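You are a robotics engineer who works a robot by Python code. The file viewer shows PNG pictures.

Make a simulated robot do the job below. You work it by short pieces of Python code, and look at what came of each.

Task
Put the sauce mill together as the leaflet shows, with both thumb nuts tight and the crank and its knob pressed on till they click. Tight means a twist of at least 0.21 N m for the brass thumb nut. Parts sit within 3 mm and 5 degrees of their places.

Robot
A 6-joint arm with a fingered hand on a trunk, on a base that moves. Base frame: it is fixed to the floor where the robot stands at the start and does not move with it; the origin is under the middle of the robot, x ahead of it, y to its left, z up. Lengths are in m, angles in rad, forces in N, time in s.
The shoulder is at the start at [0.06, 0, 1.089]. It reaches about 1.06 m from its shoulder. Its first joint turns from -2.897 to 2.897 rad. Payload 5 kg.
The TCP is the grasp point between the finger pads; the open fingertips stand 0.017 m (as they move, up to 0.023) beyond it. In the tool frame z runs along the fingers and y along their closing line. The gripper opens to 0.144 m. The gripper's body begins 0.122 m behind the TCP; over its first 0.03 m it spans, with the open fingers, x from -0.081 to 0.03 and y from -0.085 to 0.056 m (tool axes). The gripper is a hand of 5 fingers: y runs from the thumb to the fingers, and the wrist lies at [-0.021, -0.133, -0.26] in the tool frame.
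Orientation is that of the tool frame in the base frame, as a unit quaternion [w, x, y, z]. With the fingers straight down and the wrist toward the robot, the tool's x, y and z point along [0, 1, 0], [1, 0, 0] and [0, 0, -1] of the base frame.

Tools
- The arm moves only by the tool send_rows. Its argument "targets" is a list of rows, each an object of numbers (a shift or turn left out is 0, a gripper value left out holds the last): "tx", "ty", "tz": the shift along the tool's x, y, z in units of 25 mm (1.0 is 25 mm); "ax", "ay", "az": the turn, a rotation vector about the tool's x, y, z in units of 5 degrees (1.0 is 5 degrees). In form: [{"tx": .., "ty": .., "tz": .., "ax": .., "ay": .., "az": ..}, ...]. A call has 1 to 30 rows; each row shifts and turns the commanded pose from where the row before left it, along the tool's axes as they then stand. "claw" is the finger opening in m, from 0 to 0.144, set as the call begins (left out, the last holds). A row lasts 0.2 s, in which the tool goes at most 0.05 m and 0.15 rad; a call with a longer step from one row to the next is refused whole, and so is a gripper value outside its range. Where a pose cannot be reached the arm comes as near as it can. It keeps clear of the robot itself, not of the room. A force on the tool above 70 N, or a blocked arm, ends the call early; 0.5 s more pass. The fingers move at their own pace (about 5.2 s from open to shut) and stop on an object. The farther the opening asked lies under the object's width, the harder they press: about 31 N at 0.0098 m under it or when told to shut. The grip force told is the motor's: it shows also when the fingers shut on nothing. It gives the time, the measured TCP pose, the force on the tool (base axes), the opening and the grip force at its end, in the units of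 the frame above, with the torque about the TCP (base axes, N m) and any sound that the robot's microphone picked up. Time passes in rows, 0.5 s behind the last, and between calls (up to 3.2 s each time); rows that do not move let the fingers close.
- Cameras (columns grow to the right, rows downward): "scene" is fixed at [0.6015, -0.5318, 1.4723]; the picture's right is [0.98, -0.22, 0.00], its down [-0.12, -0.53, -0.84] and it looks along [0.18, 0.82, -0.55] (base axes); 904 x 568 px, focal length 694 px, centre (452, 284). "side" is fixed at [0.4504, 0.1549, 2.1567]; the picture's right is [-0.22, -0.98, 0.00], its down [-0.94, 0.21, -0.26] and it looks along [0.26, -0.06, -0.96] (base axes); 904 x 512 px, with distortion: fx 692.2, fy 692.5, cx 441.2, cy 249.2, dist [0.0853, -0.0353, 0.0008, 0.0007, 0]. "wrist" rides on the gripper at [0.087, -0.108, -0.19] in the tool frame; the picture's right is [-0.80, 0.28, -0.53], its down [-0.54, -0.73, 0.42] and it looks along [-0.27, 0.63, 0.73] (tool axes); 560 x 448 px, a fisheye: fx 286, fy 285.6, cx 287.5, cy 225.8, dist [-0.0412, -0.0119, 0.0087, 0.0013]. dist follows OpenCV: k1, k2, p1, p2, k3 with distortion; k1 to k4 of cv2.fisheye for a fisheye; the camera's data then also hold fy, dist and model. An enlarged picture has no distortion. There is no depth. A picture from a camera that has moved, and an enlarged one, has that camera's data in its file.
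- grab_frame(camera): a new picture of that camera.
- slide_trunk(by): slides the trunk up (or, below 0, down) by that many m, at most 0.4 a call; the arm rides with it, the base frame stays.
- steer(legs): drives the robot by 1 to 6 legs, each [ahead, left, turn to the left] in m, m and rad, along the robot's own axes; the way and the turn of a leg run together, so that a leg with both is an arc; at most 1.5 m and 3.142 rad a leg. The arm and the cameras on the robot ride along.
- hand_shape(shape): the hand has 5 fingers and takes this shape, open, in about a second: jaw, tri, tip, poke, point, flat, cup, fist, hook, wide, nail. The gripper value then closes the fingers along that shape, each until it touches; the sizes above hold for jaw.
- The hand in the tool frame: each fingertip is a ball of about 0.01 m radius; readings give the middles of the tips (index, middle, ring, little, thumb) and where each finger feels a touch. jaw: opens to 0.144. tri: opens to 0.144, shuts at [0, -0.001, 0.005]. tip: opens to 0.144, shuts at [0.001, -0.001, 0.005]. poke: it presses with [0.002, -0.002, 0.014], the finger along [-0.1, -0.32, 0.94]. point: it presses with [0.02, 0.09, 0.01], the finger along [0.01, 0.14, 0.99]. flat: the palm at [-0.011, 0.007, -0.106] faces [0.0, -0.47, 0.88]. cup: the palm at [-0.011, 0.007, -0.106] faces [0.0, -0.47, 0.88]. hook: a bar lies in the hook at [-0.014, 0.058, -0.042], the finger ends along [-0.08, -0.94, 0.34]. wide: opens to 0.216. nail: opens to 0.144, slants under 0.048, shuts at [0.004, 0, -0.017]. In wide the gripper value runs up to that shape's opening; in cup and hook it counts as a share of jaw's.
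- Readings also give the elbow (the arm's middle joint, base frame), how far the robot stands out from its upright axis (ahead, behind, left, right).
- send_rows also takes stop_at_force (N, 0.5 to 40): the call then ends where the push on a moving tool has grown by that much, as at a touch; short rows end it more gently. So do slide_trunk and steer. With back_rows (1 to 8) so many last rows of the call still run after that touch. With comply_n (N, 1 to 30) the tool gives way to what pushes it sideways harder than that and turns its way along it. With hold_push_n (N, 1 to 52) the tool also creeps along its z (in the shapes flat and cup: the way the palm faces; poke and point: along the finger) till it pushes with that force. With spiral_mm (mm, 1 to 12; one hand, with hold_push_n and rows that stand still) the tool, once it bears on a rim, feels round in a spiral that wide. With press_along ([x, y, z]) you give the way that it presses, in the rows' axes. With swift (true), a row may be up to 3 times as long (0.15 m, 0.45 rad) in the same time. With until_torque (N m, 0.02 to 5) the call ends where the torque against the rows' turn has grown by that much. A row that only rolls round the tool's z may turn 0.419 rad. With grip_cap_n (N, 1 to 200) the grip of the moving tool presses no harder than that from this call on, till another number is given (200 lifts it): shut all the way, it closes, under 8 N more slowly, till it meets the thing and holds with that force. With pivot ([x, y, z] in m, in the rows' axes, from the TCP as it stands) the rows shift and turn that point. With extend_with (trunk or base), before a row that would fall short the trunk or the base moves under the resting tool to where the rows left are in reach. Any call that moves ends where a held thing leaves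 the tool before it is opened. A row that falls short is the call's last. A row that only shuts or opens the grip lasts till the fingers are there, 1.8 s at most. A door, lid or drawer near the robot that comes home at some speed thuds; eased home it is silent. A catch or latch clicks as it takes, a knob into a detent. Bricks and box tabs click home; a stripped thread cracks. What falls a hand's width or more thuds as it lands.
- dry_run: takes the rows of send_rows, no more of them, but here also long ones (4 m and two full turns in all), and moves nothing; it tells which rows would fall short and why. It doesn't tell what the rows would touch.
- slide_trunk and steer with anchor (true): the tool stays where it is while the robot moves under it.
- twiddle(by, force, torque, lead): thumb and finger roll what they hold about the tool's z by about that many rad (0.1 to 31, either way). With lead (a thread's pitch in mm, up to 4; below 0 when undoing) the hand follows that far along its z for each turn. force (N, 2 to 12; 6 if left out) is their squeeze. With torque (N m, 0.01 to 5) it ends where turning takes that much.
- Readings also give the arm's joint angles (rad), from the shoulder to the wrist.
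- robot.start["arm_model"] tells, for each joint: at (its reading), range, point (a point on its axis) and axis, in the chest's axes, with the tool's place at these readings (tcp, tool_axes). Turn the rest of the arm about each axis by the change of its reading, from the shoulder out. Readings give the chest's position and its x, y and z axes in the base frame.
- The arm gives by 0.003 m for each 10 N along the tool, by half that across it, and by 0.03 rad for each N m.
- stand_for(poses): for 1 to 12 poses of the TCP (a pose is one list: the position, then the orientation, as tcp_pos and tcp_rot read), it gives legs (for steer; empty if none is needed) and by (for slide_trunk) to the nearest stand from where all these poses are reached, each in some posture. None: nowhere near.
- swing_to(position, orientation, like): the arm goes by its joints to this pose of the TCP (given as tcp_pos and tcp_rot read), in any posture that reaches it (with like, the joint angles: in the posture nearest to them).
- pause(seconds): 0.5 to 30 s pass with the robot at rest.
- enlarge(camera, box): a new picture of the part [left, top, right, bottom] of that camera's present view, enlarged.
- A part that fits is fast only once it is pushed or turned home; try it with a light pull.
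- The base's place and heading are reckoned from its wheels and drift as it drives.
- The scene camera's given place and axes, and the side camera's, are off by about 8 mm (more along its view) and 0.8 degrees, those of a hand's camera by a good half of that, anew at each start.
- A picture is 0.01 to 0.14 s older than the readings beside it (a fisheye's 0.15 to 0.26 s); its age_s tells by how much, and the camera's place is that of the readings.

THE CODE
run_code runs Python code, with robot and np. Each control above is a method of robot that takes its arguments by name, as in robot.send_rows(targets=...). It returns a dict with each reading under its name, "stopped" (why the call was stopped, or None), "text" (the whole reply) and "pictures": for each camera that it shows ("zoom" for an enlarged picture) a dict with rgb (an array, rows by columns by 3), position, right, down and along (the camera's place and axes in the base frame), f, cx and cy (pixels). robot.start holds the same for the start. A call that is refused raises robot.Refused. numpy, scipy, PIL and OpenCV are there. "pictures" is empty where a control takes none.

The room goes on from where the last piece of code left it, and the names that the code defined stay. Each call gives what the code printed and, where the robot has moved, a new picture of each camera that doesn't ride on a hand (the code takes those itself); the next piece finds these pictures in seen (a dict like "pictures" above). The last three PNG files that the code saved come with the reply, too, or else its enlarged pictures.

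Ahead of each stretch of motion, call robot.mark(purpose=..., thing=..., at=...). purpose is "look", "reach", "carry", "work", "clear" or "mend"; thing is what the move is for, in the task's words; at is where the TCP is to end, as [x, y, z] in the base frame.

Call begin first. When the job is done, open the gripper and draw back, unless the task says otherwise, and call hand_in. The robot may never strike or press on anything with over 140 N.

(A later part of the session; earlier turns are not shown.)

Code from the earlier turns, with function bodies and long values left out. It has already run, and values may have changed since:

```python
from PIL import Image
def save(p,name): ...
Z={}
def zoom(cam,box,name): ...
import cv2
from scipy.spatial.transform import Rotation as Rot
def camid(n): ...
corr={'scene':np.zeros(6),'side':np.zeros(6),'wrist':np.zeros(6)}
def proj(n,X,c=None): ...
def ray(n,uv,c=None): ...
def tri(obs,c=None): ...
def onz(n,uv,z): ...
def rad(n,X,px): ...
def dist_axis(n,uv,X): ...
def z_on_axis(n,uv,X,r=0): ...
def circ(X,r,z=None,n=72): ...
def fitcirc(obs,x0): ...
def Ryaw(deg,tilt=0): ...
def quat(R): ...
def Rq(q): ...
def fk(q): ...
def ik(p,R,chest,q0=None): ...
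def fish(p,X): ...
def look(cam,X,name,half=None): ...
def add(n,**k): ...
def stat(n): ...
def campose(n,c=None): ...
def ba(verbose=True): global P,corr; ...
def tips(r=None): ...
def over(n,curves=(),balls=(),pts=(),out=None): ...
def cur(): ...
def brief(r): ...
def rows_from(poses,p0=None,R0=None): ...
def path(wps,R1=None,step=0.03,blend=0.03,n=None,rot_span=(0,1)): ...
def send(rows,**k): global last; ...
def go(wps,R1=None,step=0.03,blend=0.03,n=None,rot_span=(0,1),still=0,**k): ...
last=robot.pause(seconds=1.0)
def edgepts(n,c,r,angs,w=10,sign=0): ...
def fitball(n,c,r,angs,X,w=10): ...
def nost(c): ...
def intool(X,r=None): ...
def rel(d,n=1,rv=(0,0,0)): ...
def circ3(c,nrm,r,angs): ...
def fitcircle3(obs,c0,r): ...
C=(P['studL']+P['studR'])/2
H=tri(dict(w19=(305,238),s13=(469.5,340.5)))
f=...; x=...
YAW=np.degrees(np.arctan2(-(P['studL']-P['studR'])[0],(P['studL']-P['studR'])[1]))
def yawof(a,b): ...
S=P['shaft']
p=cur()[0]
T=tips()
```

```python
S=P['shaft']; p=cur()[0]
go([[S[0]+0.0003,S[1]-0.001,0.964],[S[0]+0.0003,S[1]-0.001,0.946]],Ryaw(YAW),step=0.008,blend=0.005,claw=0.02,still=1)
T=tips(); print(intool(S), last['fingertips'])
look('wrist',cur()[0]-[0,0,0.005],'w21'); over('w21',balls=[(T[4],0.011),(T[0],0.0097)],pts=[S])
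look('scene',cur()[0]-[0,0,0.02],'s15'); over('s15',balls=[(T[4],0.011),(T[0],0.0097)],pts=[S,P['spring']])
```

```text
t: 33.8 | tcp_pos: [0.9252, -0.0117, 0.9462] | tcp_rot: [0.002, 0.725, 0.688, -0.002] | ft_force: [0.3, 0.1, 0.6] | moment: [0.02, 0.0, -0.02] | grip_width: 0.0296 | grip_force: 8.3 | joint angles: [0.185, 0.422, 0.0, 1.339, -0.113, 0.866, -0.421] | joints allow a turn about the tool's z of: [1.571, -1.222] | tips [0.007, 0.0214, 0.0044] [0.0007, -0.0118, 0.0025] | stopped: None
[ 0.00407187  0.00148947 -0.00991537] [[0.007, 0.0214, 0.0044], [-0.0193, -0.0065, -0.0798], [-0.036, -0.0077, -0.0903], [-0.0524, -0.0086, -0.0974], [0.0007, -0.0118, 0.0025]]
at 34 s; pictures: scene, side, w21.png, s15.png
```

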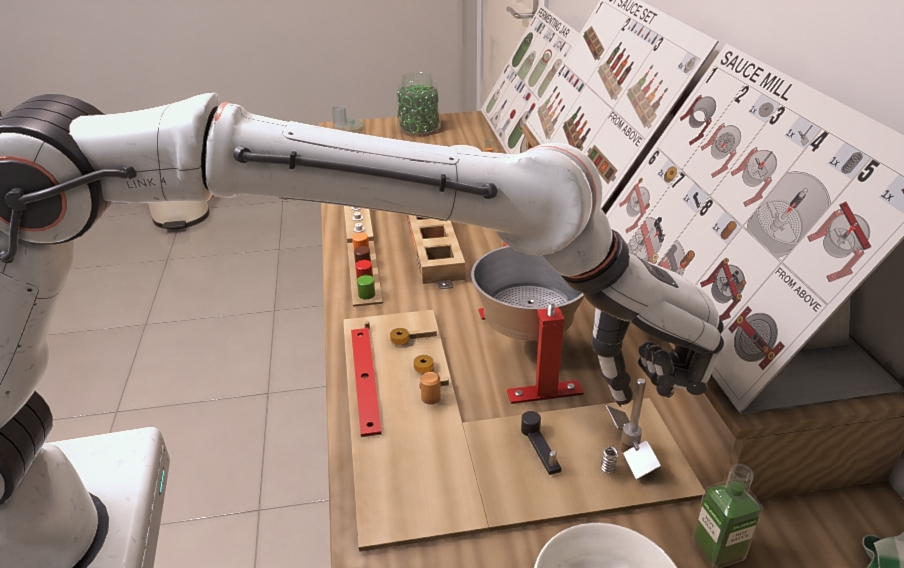

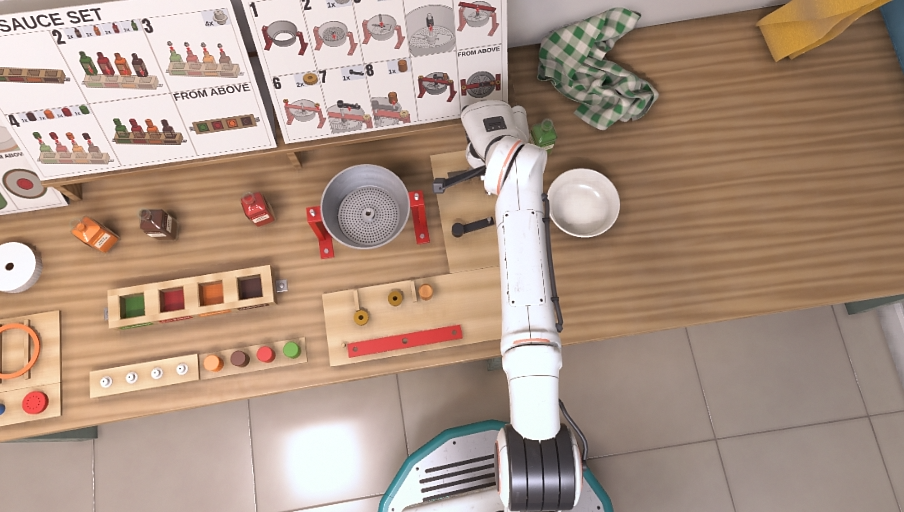

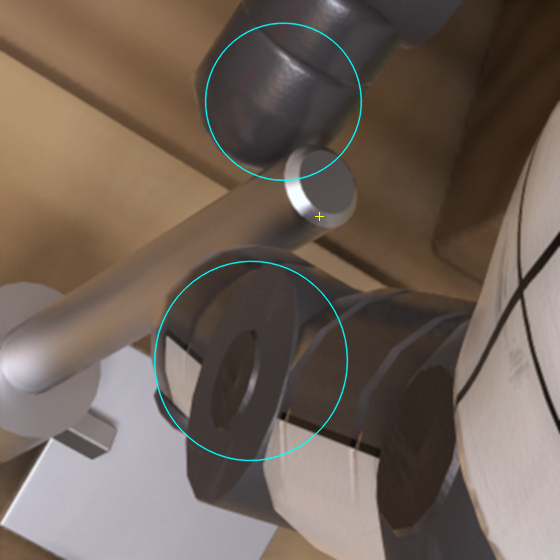

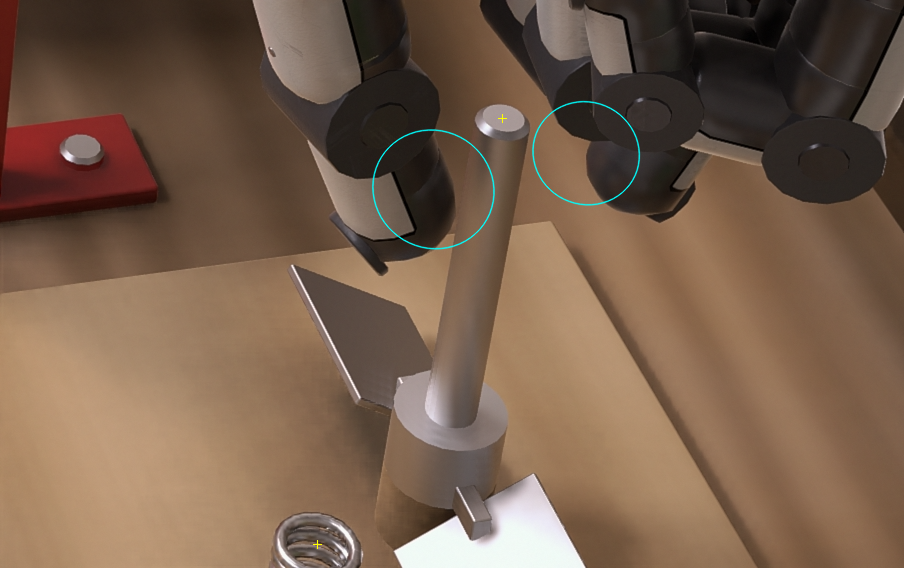

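```python
robot.mark(purpose='mend',thing='rotor',at=list(cur()[0]))
send([{}]*3,claw=0.03,grip_cap_n=200)
T=tips(); print(intool(S), last['fingertips'])
look('wrist',cur()[0]-[0,0,0.005],'w21',45); over('w21',balls=[(T[4],0.011),(T[0],0.0097)],pts=[S])
look('scene',cur()[0]-[0,0,0.02],'s15'); over('s15',balls=[(T[4],0.011),(T[0],0.0097)],pts=[S,P['spring']])
```

```text
t: 35.6 | tcp_pos: [0.9252, -0.0117, 0.9463] | tcp_rot: [0.002, 0.725, 0.688, -0.002] | ft_force: [0.3, -0.2, -0.2] | mean force: [0.08, 0.01, 0.08] | moment: [-0.02, -0.04, 0.01] | grip_width: 0.0367 | grip_force: 0.0 | joint angles: [0.185, 0.422, 0.0, 1.337, -0.113, 0.866, -0.421] | joints allow a turn about the tool's z of: [1.571, -1.222] | tips [0.0059, 0.0309, 0.0067] [-0.0004, -0.0257, 0.0045] | stopped: None
[ 0.00407243  0.00148945 -0.00981537] [[0.0059, 0.0309, 0.0067], [-0.0205, -0.0087, -0.0712], [-0.0365, -0.0101, -0.079], [-0.0516, -0.012, -0.0869], [-0.0004, -0.0257, 0.0045]]
at 36 s; pictures: scene, side, w21.png, s15.png
```

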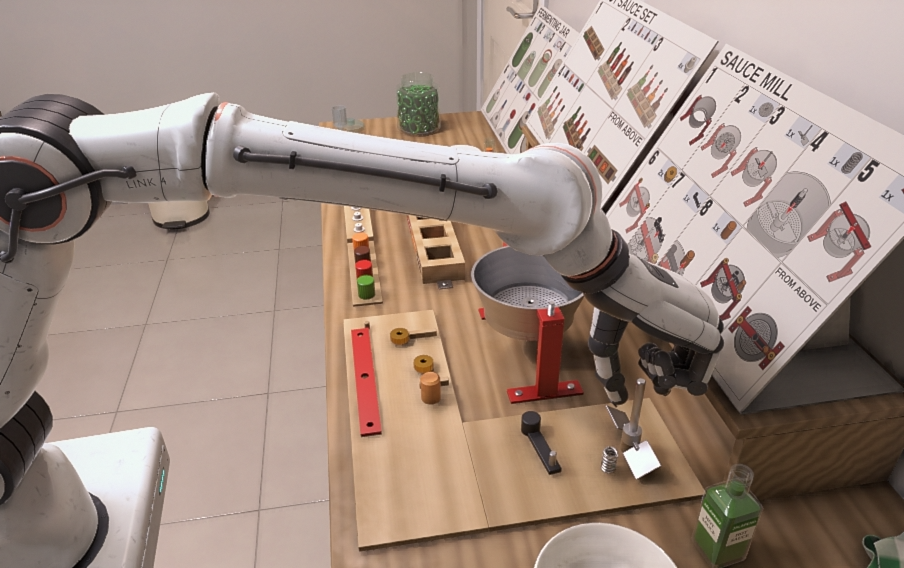

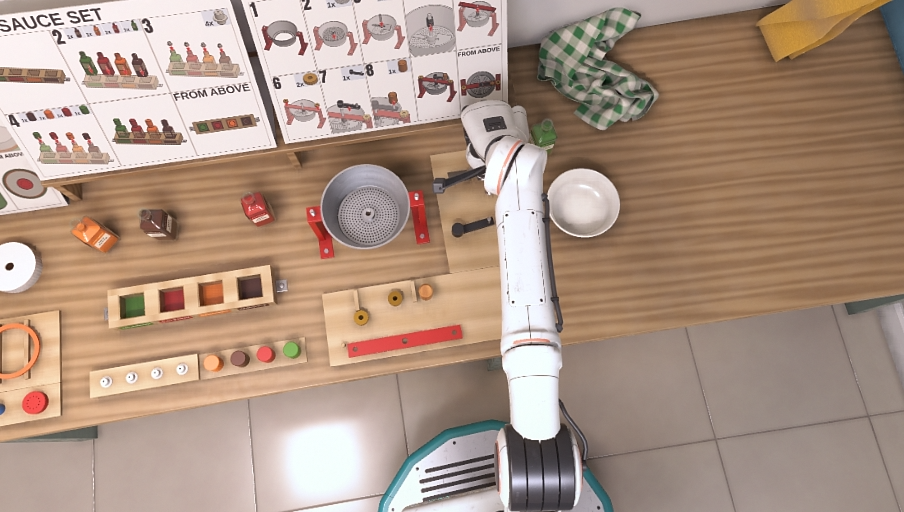

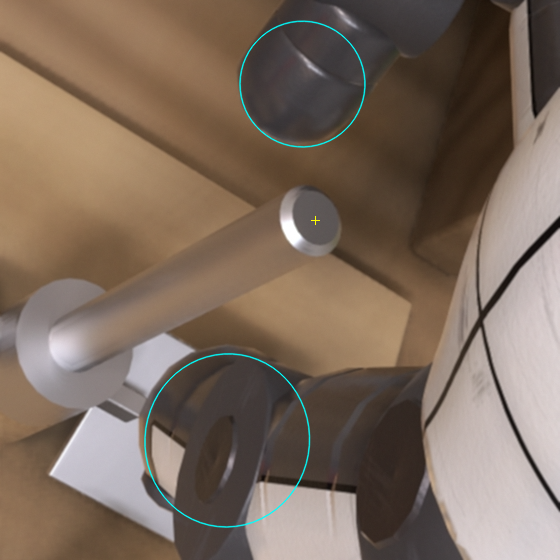

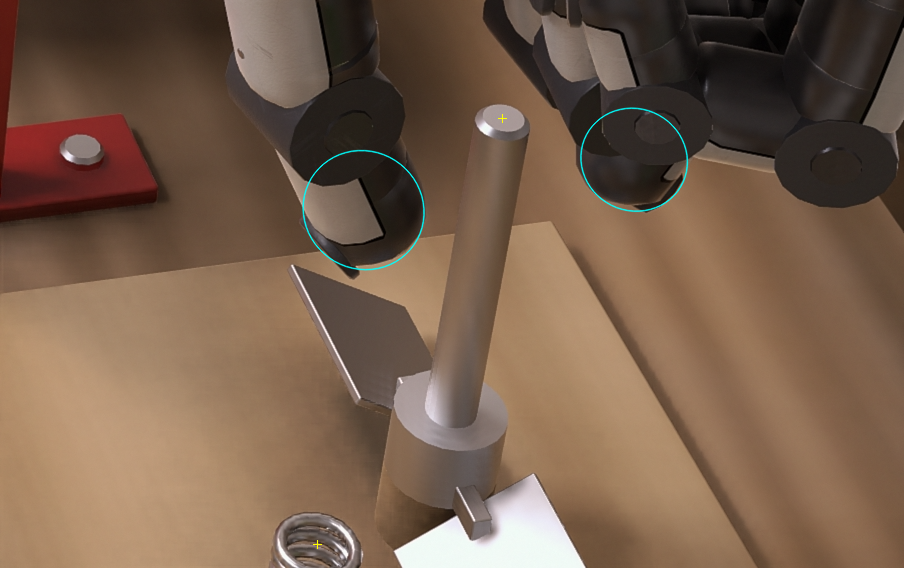

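```python
for i in range(2):
    last=robot.pause(seconds=0.5); print(last['t'],last['grip_width'],last['grip_force'],last['fingertips'],last.get('touch'))
T=tips()
look('wrist',cur()[0]-[0,0,0.005],'w21',45); over('w21',balls=[(T[4],0.011),(T[0],0.0097)],pts=[S])
look('scene',cur()[0]-[0,0,0.02],'s15'); over('s15',balls=[(T[4],0.011),(T[0],0.0097)],pts=[S,P['spring']])
look('wrist',cur()[0]+[0.04,0,0.05],'w22',45); Image.fromarray(cv2.convertScaleAbs(Z['w22']['rgb'],alpha=2)).save('w22.png')
```

```text
37.2 0.0368 0.0 [[0.0065, 0.0292, 0.0056], [-0.0207, -0.0082, -0.0713], [-0.0384, -0.0101, -0.0791], [-0.0516, -0.012, -0.0869], [-0.0004, -0.0257, 0.0045]] None
37.8 0.0367 0.0 [[0.0065, 0.0292, 0.0056], [-0.0207, -0.0082, -0.0713], [-0.0384, -0.0101, -0.0791], [-0.0516, -0.012, -0.0869], [-0.0004, -0.0257, 0.0045]] None
at 39 s; pictures: scene, side, w21.png, s15.png, w22.png
```

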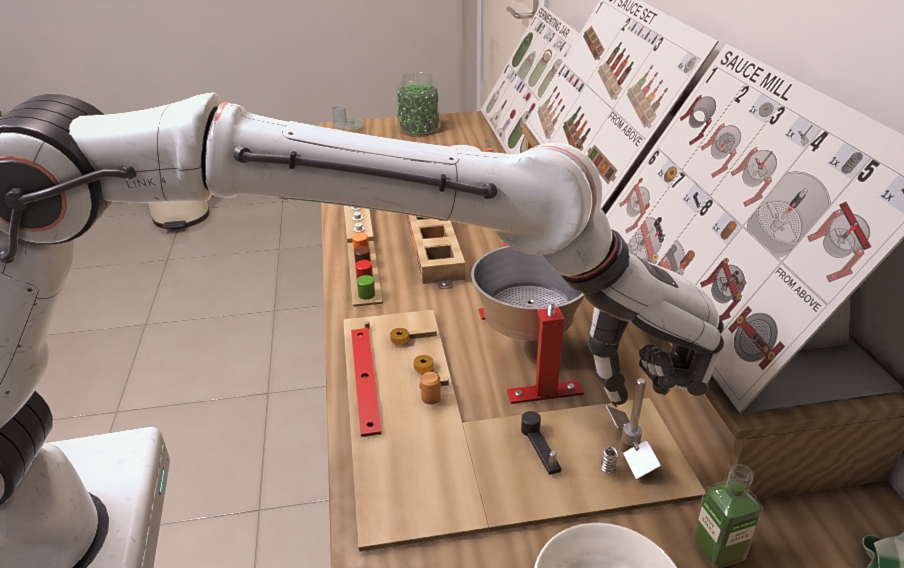

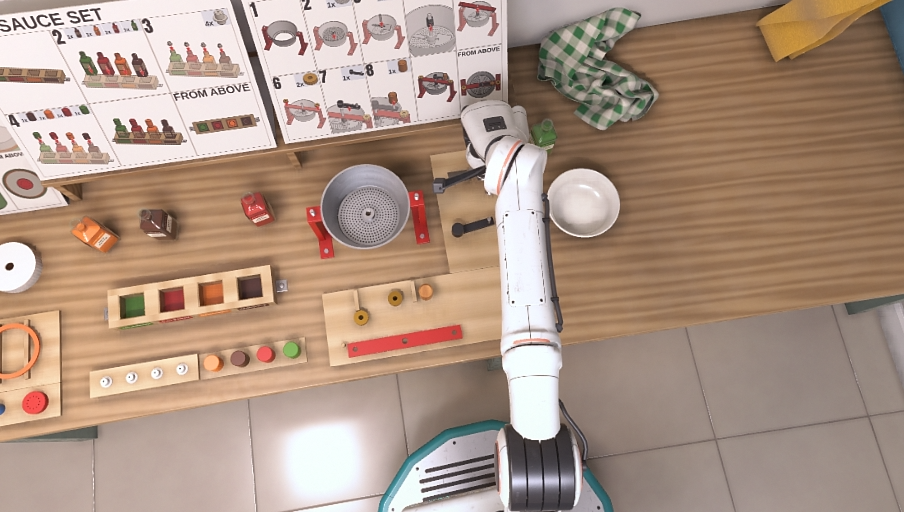

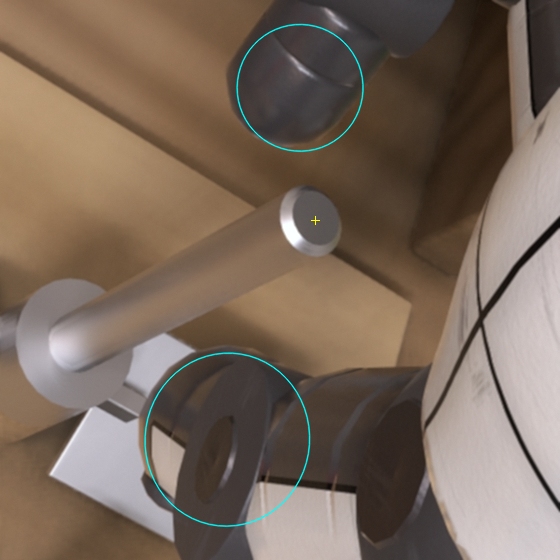

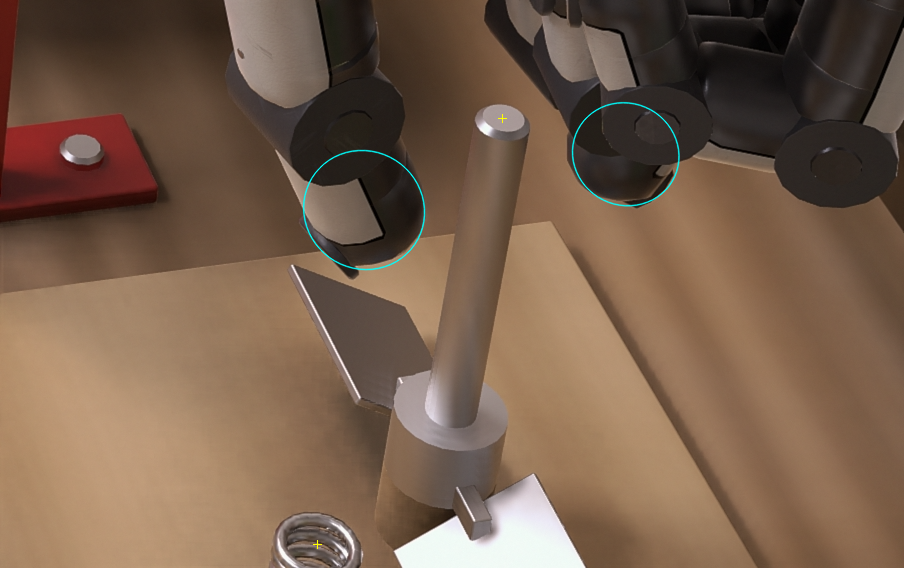

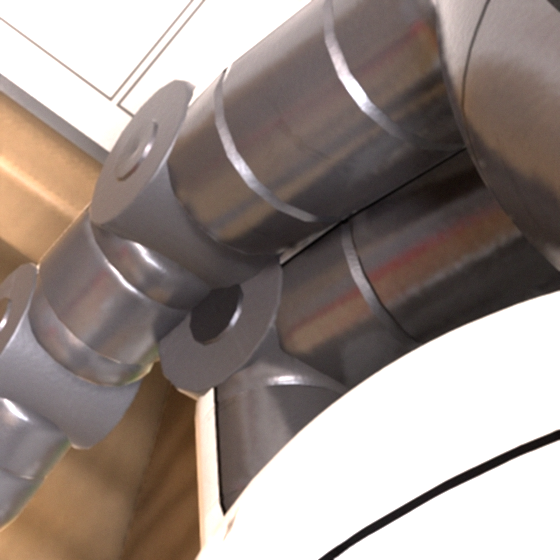

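```python
send(rel([0.0012,0.003,0],3)+[{}],claw=0.055)
T=tips(); print(intool(S), last['fingertips'])
look('wrist',cur()[0]-[0,0,0.005],'w21',55); over('w21',balls=[(T[4],0.011),(T[0],0.0097)],pts=[S])
look('wrist',cur()[0]+[0.04,0,0.05],'w22',45); Image.fromarray(cv2.convertScaleAbs(Z['w22']['rgb'],alpha=2)).save('w22.png')
```

```text
t: 42.2 | tcp_pos: [0.9271, -0.0099, 0.9462] | tcp_rot: [0.002, 0.725, 0.688, -0.002] | ft_force: [0.4, -0.7, -0.8] | moment: [0.0, -0.01, 0.01] | grip_width: 0.0595 | grip_force: 0.0 | joint angles: [0.18, 0.426, 0.0, 1.335, -0.117, 0.864, -0.414] | joints allow a turn about the tool's z of: [1.571, -1.222] | tips [0.0083, 0.0388, 0.0054] [-0.0001, -0.0393, 0.0042] | stopped: None
[ 0.00217493 -0.00031372 -0.0099049 ] [[0.0083, 0.0388, 0.0054], [-0.0206, -0.0078, -0.0678], [-0.0381, -0.0103, -0.0782], [-0.0516, -0.012, -0.0869], [-0.0001, -0.0393, 0.0042]]
at 42 s; pictures: scene, side, w21.png, w22.png
```

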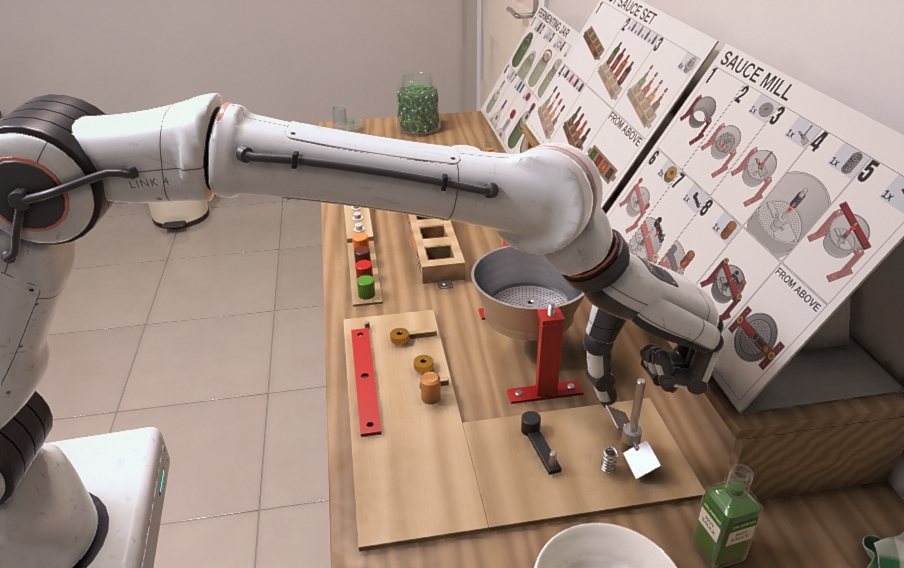

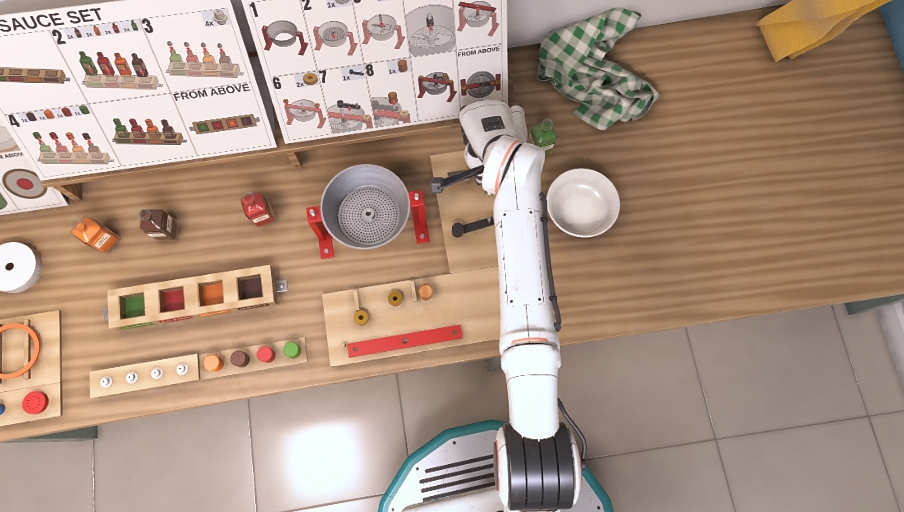

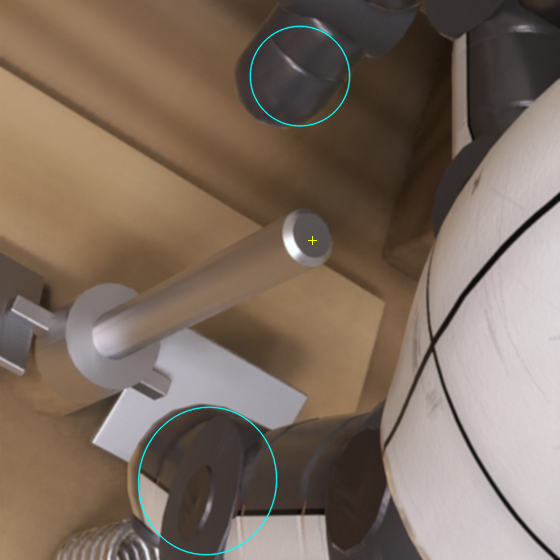

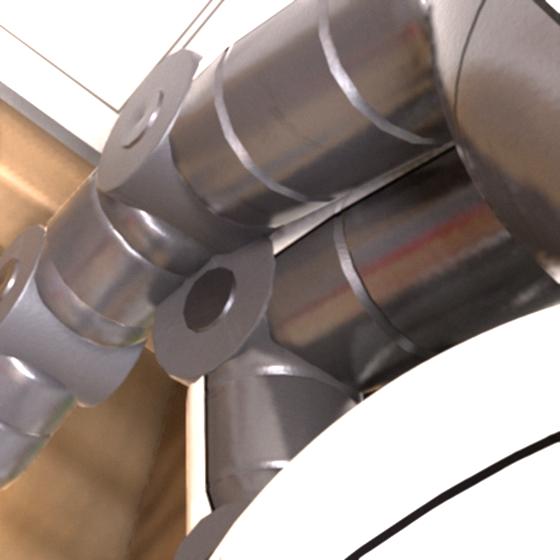

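```python
ims=[]
for i in range(3):
    last=robot.pause(seconds=0.5); print(last['t'],last['grip_width'],last['grip_force'],last['fingertips'],last.get('touch'))
    look('wrist',cur()[0]+[0.04,0,0.03],'w22',50); ims.append(cv2.resize(cv2.convertScaleAbs(Z['w22']['rgb'],alpha=1.8),(448,448)))
Image.fromarray(np.hstack(ims)).save('w22.png')
```

```text
42.7 0.0595 0.0 [[0.0068, 0.0391, 0.0061], [-0.02, -0.007, -0.0686], [-0.0381, -0.0103, -0.0782], [-0.0516, -0.012, -0.0869], [-0.0001, -0.0393, 0.0042]] None
43.2 0.0595 0.1 [[0.0068, 0.0391, 0.0061], [-0.02, -0.007, -0.0686], [-0.0381, -0.0103, -0.0782], [-0.0516, -0.012, -0.0869], [-0.0001, -0.0393, 0.0042]] None
43.7 0.0595 0.0 [[0.0075, 0.0398, 0.0063], [-0.02, -0.007, -0.0686], [-0.0381, -0.0103, -0.0782], [-0.0516, -0.012, -0.0869], [-0.0001, -0.0393, 0.0042]] None
at 44 s; pictures: scene, side, w22.png
```

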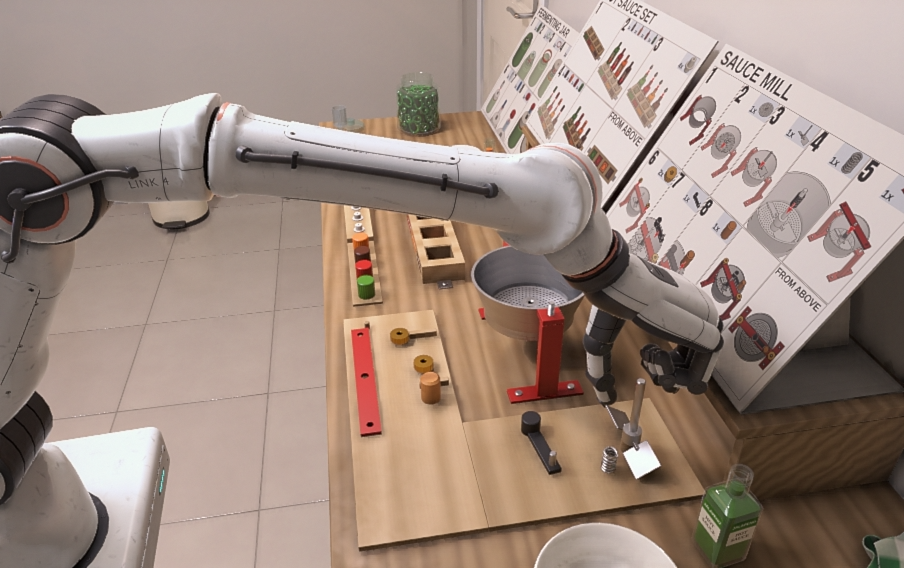

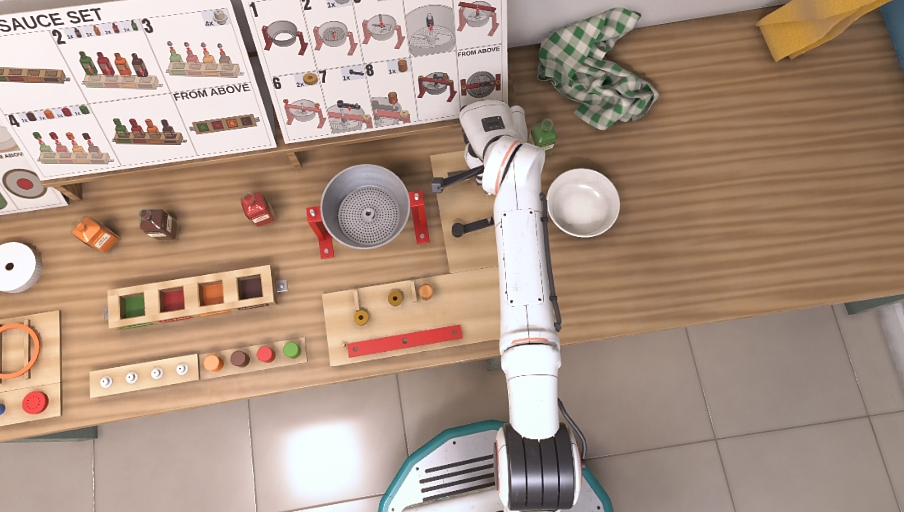

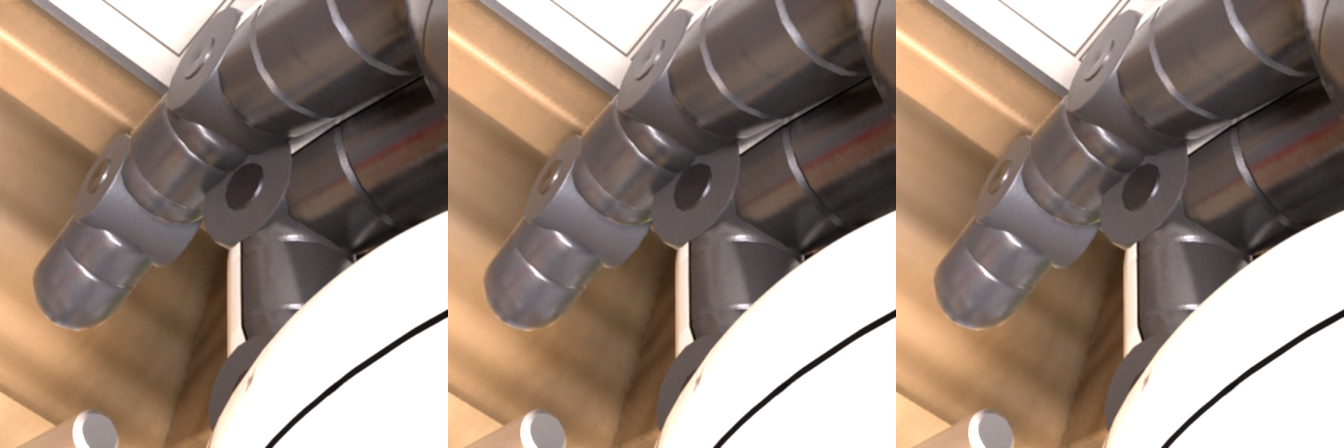

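```python
p=cur()[0]
robot.mark(purpose='mend',thing='rotor',at=[0.90,p[1],0.99])
go([[p[0]-0.008,p[1],0.975],[0.90,p[1],0.99]],Ryaw(YAW),step=0.02,blend=0.01)
last=robot.hand_shape(shape='tip'); brief(last); print(last['fingertips'])
last=robot.pause(seconds=0.5); brief(last); print(last['fingertips'])
```

```text
t: 45.2 | tcp_pos: [0.9012, -0.0084, 0.9884] | tcp_rot: [-0.001, 0.725, 0.689, 0.002] | ft_force: [-0.1, -0.9, 0.3] | moment: [0.02, 0.01, 0.02] | grip_width: 0.0593 | grip_force: 0.1 | joint angles: [0.19, 0.333, 0.0, 1.361, -0.129, 0.942, -0.442] | joints allow a turn about the tool's z of: [1.745, -1.222] | tips [0.0047, 0.0411, 0.0068] [-0.0001, -0.0393, 0.0042] | stopped: None
t: 46.1 | tcp_pos: [0.9012, -0.0084, 0.9883] | tcp_rot: [-0.001, 0.725, 0.689, 0.001] | ft_force: [0.9, -0.8, -1.4] | moment: [-0.01, -0.02, 0.06] | grip_width: 0.1262 | grip_force: 0.0 | joint angles: [0.19, 0.333, 0.0, 1.36, -0.131, 0.944, -0.442] | tips [-0.0001, 0.0728, 0.0059] [0.0002, -0.0735, 0.0045] | stopped: None
[[-0.0001, 0.0728, 0.0059], [-0.0166, -0.0059, -0.0674], [-0.0382, -0.0109, -0.0783], [-0.0516, -0.012, -0.0869], [0.0002, -0.0735, 0.0045]]
t: 46.6 | tcp_pos: [0.9012, -0.0084, 0.9883] | tcp_rot: [-0.001, 0.725, 0.689, 0.001] | ft_force: [0.1, 0.4, -0.2] | mean force: [0.2, -0.26, 0.47] | moment: [-0.01, 0.01, 0.01] | grip_width: 0.144 | grip_force: 0.0 | joint angles: [0.19, 0.333, 0.0, 1.36, -0.131, 0.944, -0.442] | tips [0.0005, 0.0808, 0.0039] [0.0002, -0.0828, 0.0027] | stopped: None
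[[0.0005, 0.0808, 0.0039], [-0.0163, -0.0066, -0.0672], [-0.0382, -0.0109, -0.0783], [-0.0516, -0.012, -0.0869], [0.0002, -0.0828, 0.0027]]
at 47 s; pictures: scene, side
```

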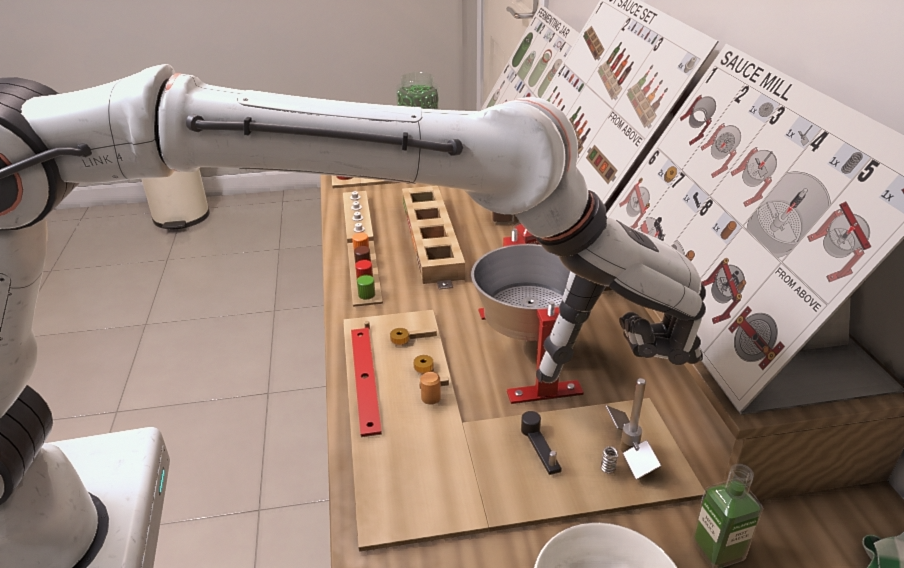

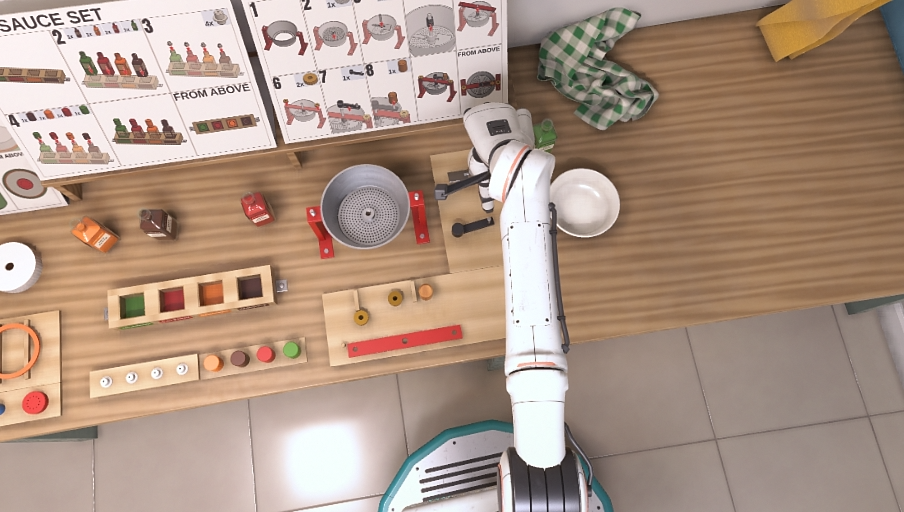

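```python
CMD=[*cur(),1]
def send(rows,**k):
    global last
    last=robot.send_rows(targets=rows,**k); brief(last)
    p,R,n=CMD
    for r in rows:
        p=p+R@np.array([r.get('tx',0),r.get('ty',0),r.get('tz',0)])*0.025; R=R@Rot.from_rotvec(np.radians(5)*np.array([r.get('ax',0),r.get('ay',0),r.get('az',0)])).as_matrix()
    n=1 if (last['stopped'] or 'hold_push_n' in k or 'comply_n' in k or 'pivot' in k) else min(n+1,3)
    q,S=cur(); CMD[:]=[p+(q-p)/n,R@Rot.from_rotvec(Rot.from_matrix(R.T@S).as_rotvec()/n).as_matrix(),n]
    return last
def go(wps,R1=None,step=0.03,blend=0.03,n=None,rot_span=(0,1),still=0,pre=0,**k):
    return send([{}]*pre+rows_from(path(wps,R1,step,blend,n,rot_span),CMD[0],CMD[1])+[{}]*still,**k)
robot.mark(purpose='reach',thing='rotor',at=[S[0],S[1],0.946])
go([[S[0],S[1],0.988],[S[0],S[1],0.975]],Ryaw(YAW),n=11,blend=0.01,claw=0.03)
print(last['fingertips'],intool(S))
```

```text
t: 49.3 | tcp_pos: [0.9256, -0.007, 0.9764] | tcp_rot: [-0.001, 0.725, 0.689, 0.001] | ft_force: [-0.2, -0.4, 0.8] | moment: [-0.01, 0.04, 0.01] | grip_width: 0.0293 | grip_force: 0.0 | joint angles: [0.182, 0.414, 0.0, 1.278, -0.138, 0.946, -0.431] | joints allow a turn about the tool's z of: [1.571, -1.047] | tips [0.0009, 0.023, 0.0048] [0.0001, -0.0264, 0.0036] | stopped: None
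[[0.0009, 0.023, 0.0048], [-0.0123, -0.0051, -0.0657], [-0.0375, -0.0098, -0.0797], [-0.0528, -0.0124, -0.0888], [0.0001, -0.0264, 0.0036]] [-0.00064593  0.00133513  0.02030577]
at 49 s; pictures: scene, side
```

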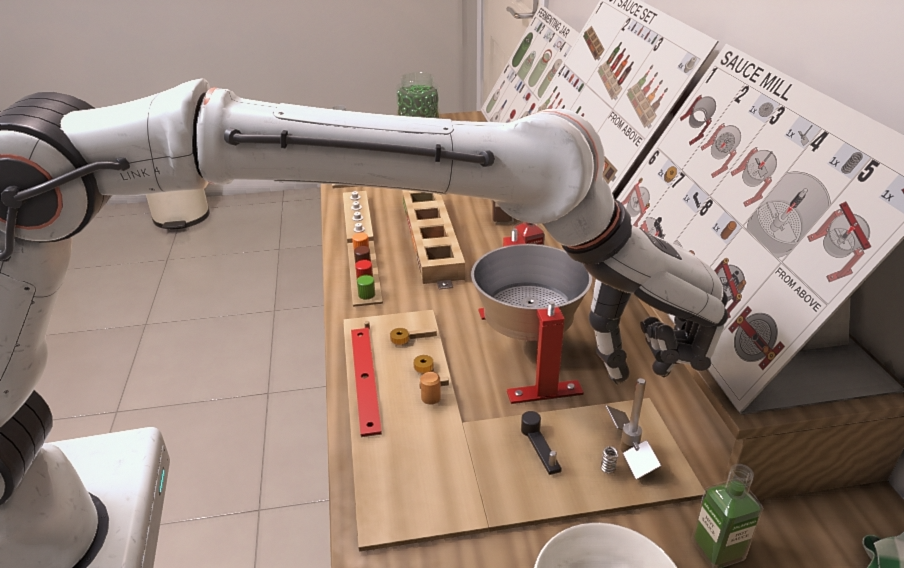

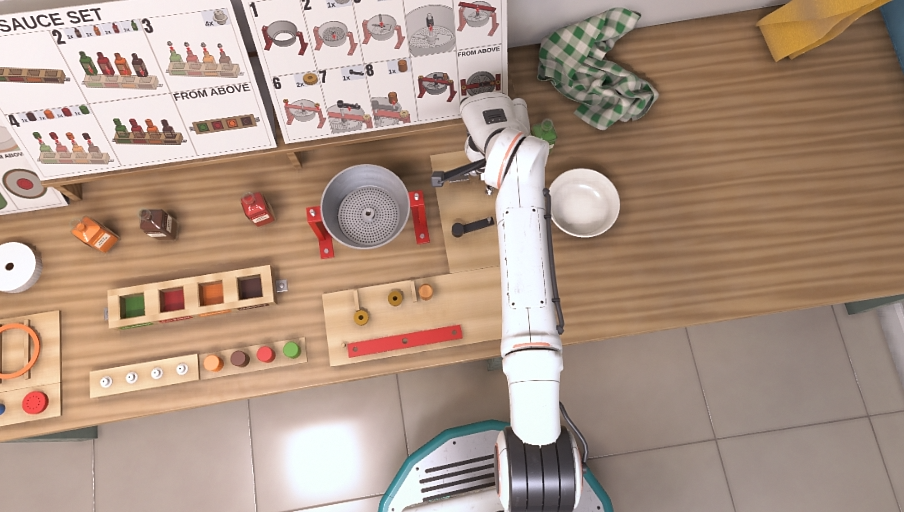

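```python
send(rel([0.0012,-0.0008,-0.006],1)+rel([0,0,-0.02],2)+rel([0,0,-0.004],1))
T=tips(); print(intool(S), last['fingertips'])
look('wrist',cur()[0]-[0,0,0.005],'w21',45); over('w21',balls=[(T[4],0.011),(T[0],0.0097)],pts=[S])
```

```text
t: 50.6 | tcp_pos: [0.9266, -0.0074, 0.946] | tcp_rot: [-0.001, 0.725, 0.689, 0.001] | ft_force: [0.0, -0.1, 0.2] | moment: [-0.04, -0.01, 0.0] | grip_width: 0.0303 | grip_force: 0.0 | joint angles: [0.182, 0.422, 0.0, 1.339, -0.105, 0.864, -0.419] | joints allow a turn about the tool's z of: [1.571, -1.222] | tips [0.0036, 0.0249, 0.0058] [0.0001, -0.0264, 0.0036] | stopped: None
[-0.0002114   0.00031389 -0.01009305] [[0.0036, 0.0249, 0.0058], [-0.0158, -0.0054, -0.0666], [-0.0375, -0.0098, -0.0797], [-0.0528, -0.0124, -0.0888], [0.0001, -0.0264, 0.0036]]
at 51 s; pictures: scene, side, w21.png
```

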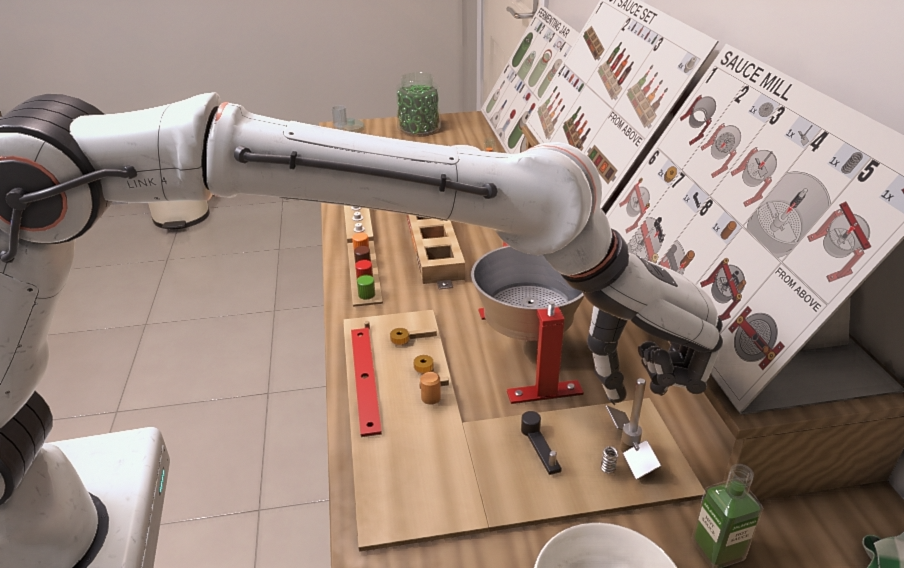

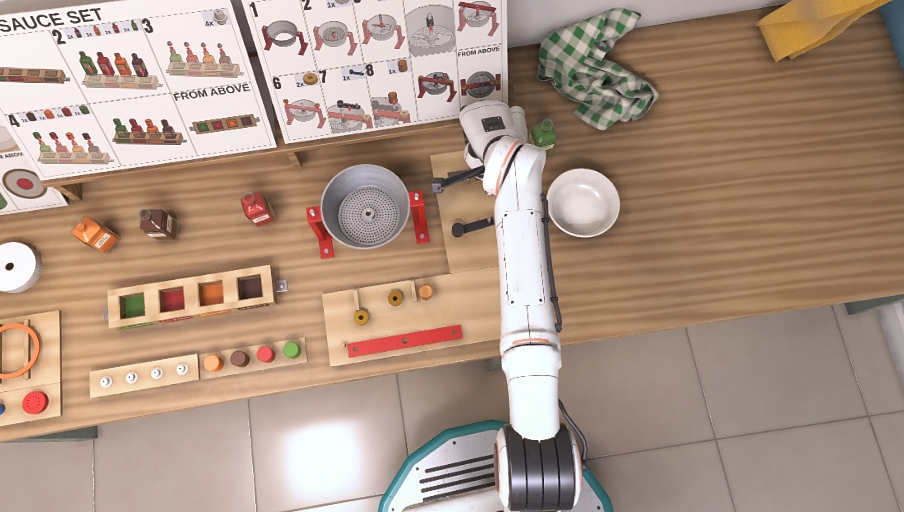

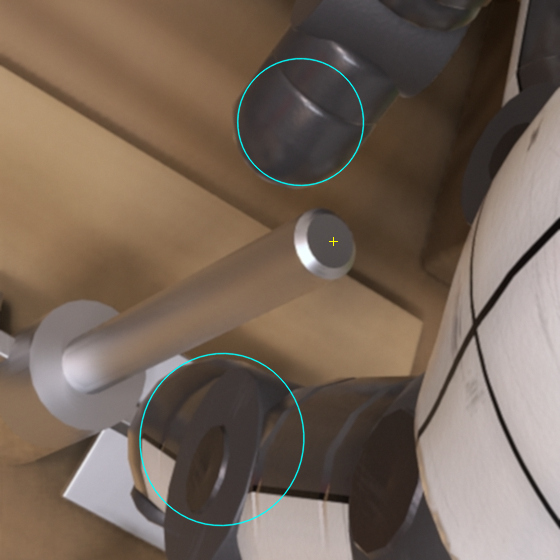

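```python
send(rel([0,-0.0014,0],1)+[{}]*4,claw=0.0,grip_cap_n=12)
T=tips(); print(intool(S), last['fingertips'])
look('wrist',cur()[0]-[0,0,0.02],'w21',50); over('w21',balls=[(T[4],0.011),(T[0],0.0097)],pts=[S])
look('scene',cur()[0]-[0,0,0.035],'s15'); over('s15',balls=[(T[4],0.011),(T[0],0.0097)],pts=[S,P['spring']])
```

```text
t: 52.9 | tcp_pos: [0.9246, -0.0087, 0.9461] | tcp_rot: [-0.001, 0.725, 0.689, 0.001] | ft_force: [0.4, -0.2, 0.0] | mean force: [-0.24, 0.18, 0.4] | moment: [0.04, 0.02, 0.0] | grip_width: 0.005 | grip_force: 11.8 | touch: [[0.0004, 0.0079, 0.0068], -, -, -, [-0.0017, -0.0023, 0.004]] | joint angles: [0.183, 0.421, 0.0, 1.34, -0.103, 0.864, -0.422] | joints allow a turn about the tool's z of: [1.571, -1.222] | tips [0.0044, 0.0137, 0.0059] [-0.0011, -0.0098, 0.0034] | stopped: None
[ 0.0011884   0.00224515 -0.00998924] [[0.0044, 0.0137, 0.0059], [-0.0132, -0.0048, -0.0786], [-0.036, -0.0082, -0.09], [-0.052, -0.0079, -0.0975], [-0.0011, -0.0098, 0.0034]]
at 53 s; pictures: scene, side, w21.png, s15.png
```

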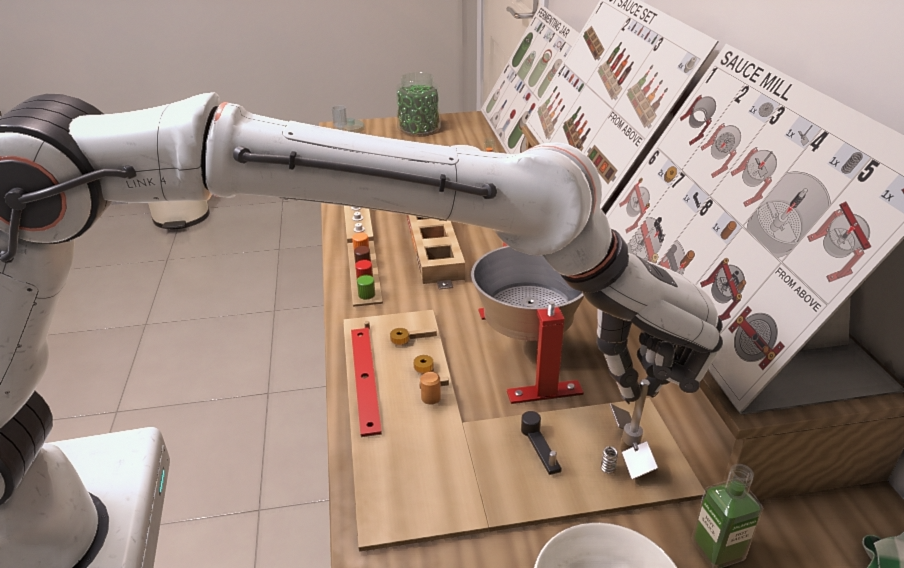

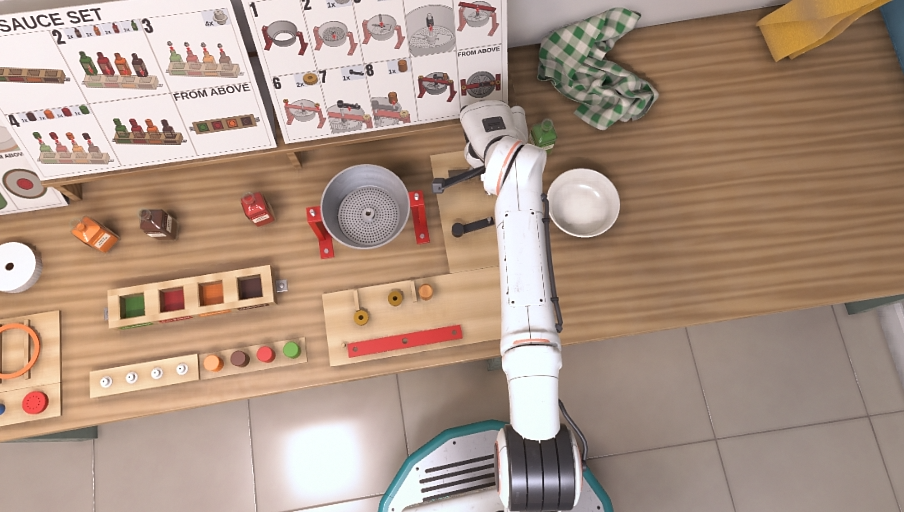

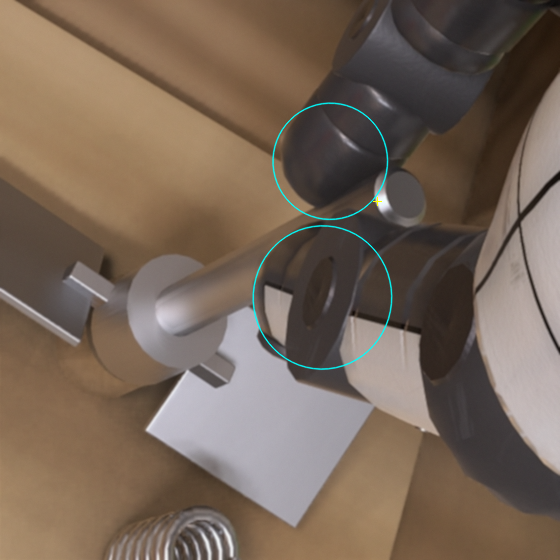

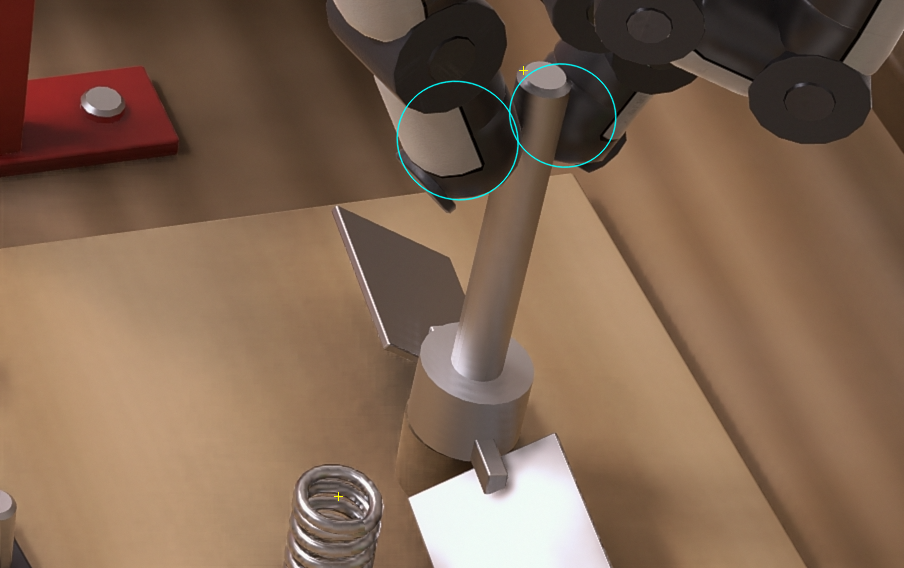

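```python
a=tri(dict(w21=(402,196),s15=(544,76))); b=tri(dict(w21=(178,310.5),s15=(476,361))); print(intool(a),intool(b))
robot.mark(purpose='carry',thing='rotor',at=[P['seat'][0],P['seat'][1],1.007])
send(rel([0.0004,-0.0003,0.012],3)+rel([0,0,0.024],2)+[{}])
T=tips()
look('wrist',cur()[0]-[0,0,0.04],'w23',55); over('w23',balls=[(T[4],0.011),(T[0],0.0097)])
look('scene',cur()[0]-[0,0,0.06],'s16',55); over('s16',balls=[(T[4],0.011),(T[0],0.0097)])
```

```text
[-0.00213269  0.00482662 -0.01103718] [-0.00068051  0.00246605  0.06408355]
t: 54.5 | tcp_pos: [0.9263, -0.0098, 0.9828] | tcp_rot: [-0.001, 0.725, 0.689, 0.001] | ft_force: [0.2, -1.0, -1.5] | moment: [0.04, -0.04, 0.0] | grip_width: 0.0049 | grip_force: 12.0 | touch: [[-0.0009, 0.0076, 0.0053], -, -, -, [-0.0029, -0.0017, 0.0042]] | joint angles: [0.185, 0.419, 0.0, 1.255, -0.143, 0.967, -0.438] | joints allow a turn about the tool's z of: [1.571, -1.047] | tips [0.001, 0.0144, 0.0054] [-0.003, -0.0111, 0.0044] | stopped: None
at 54 s; pictures: scene, side, w23.png, s16.png
```

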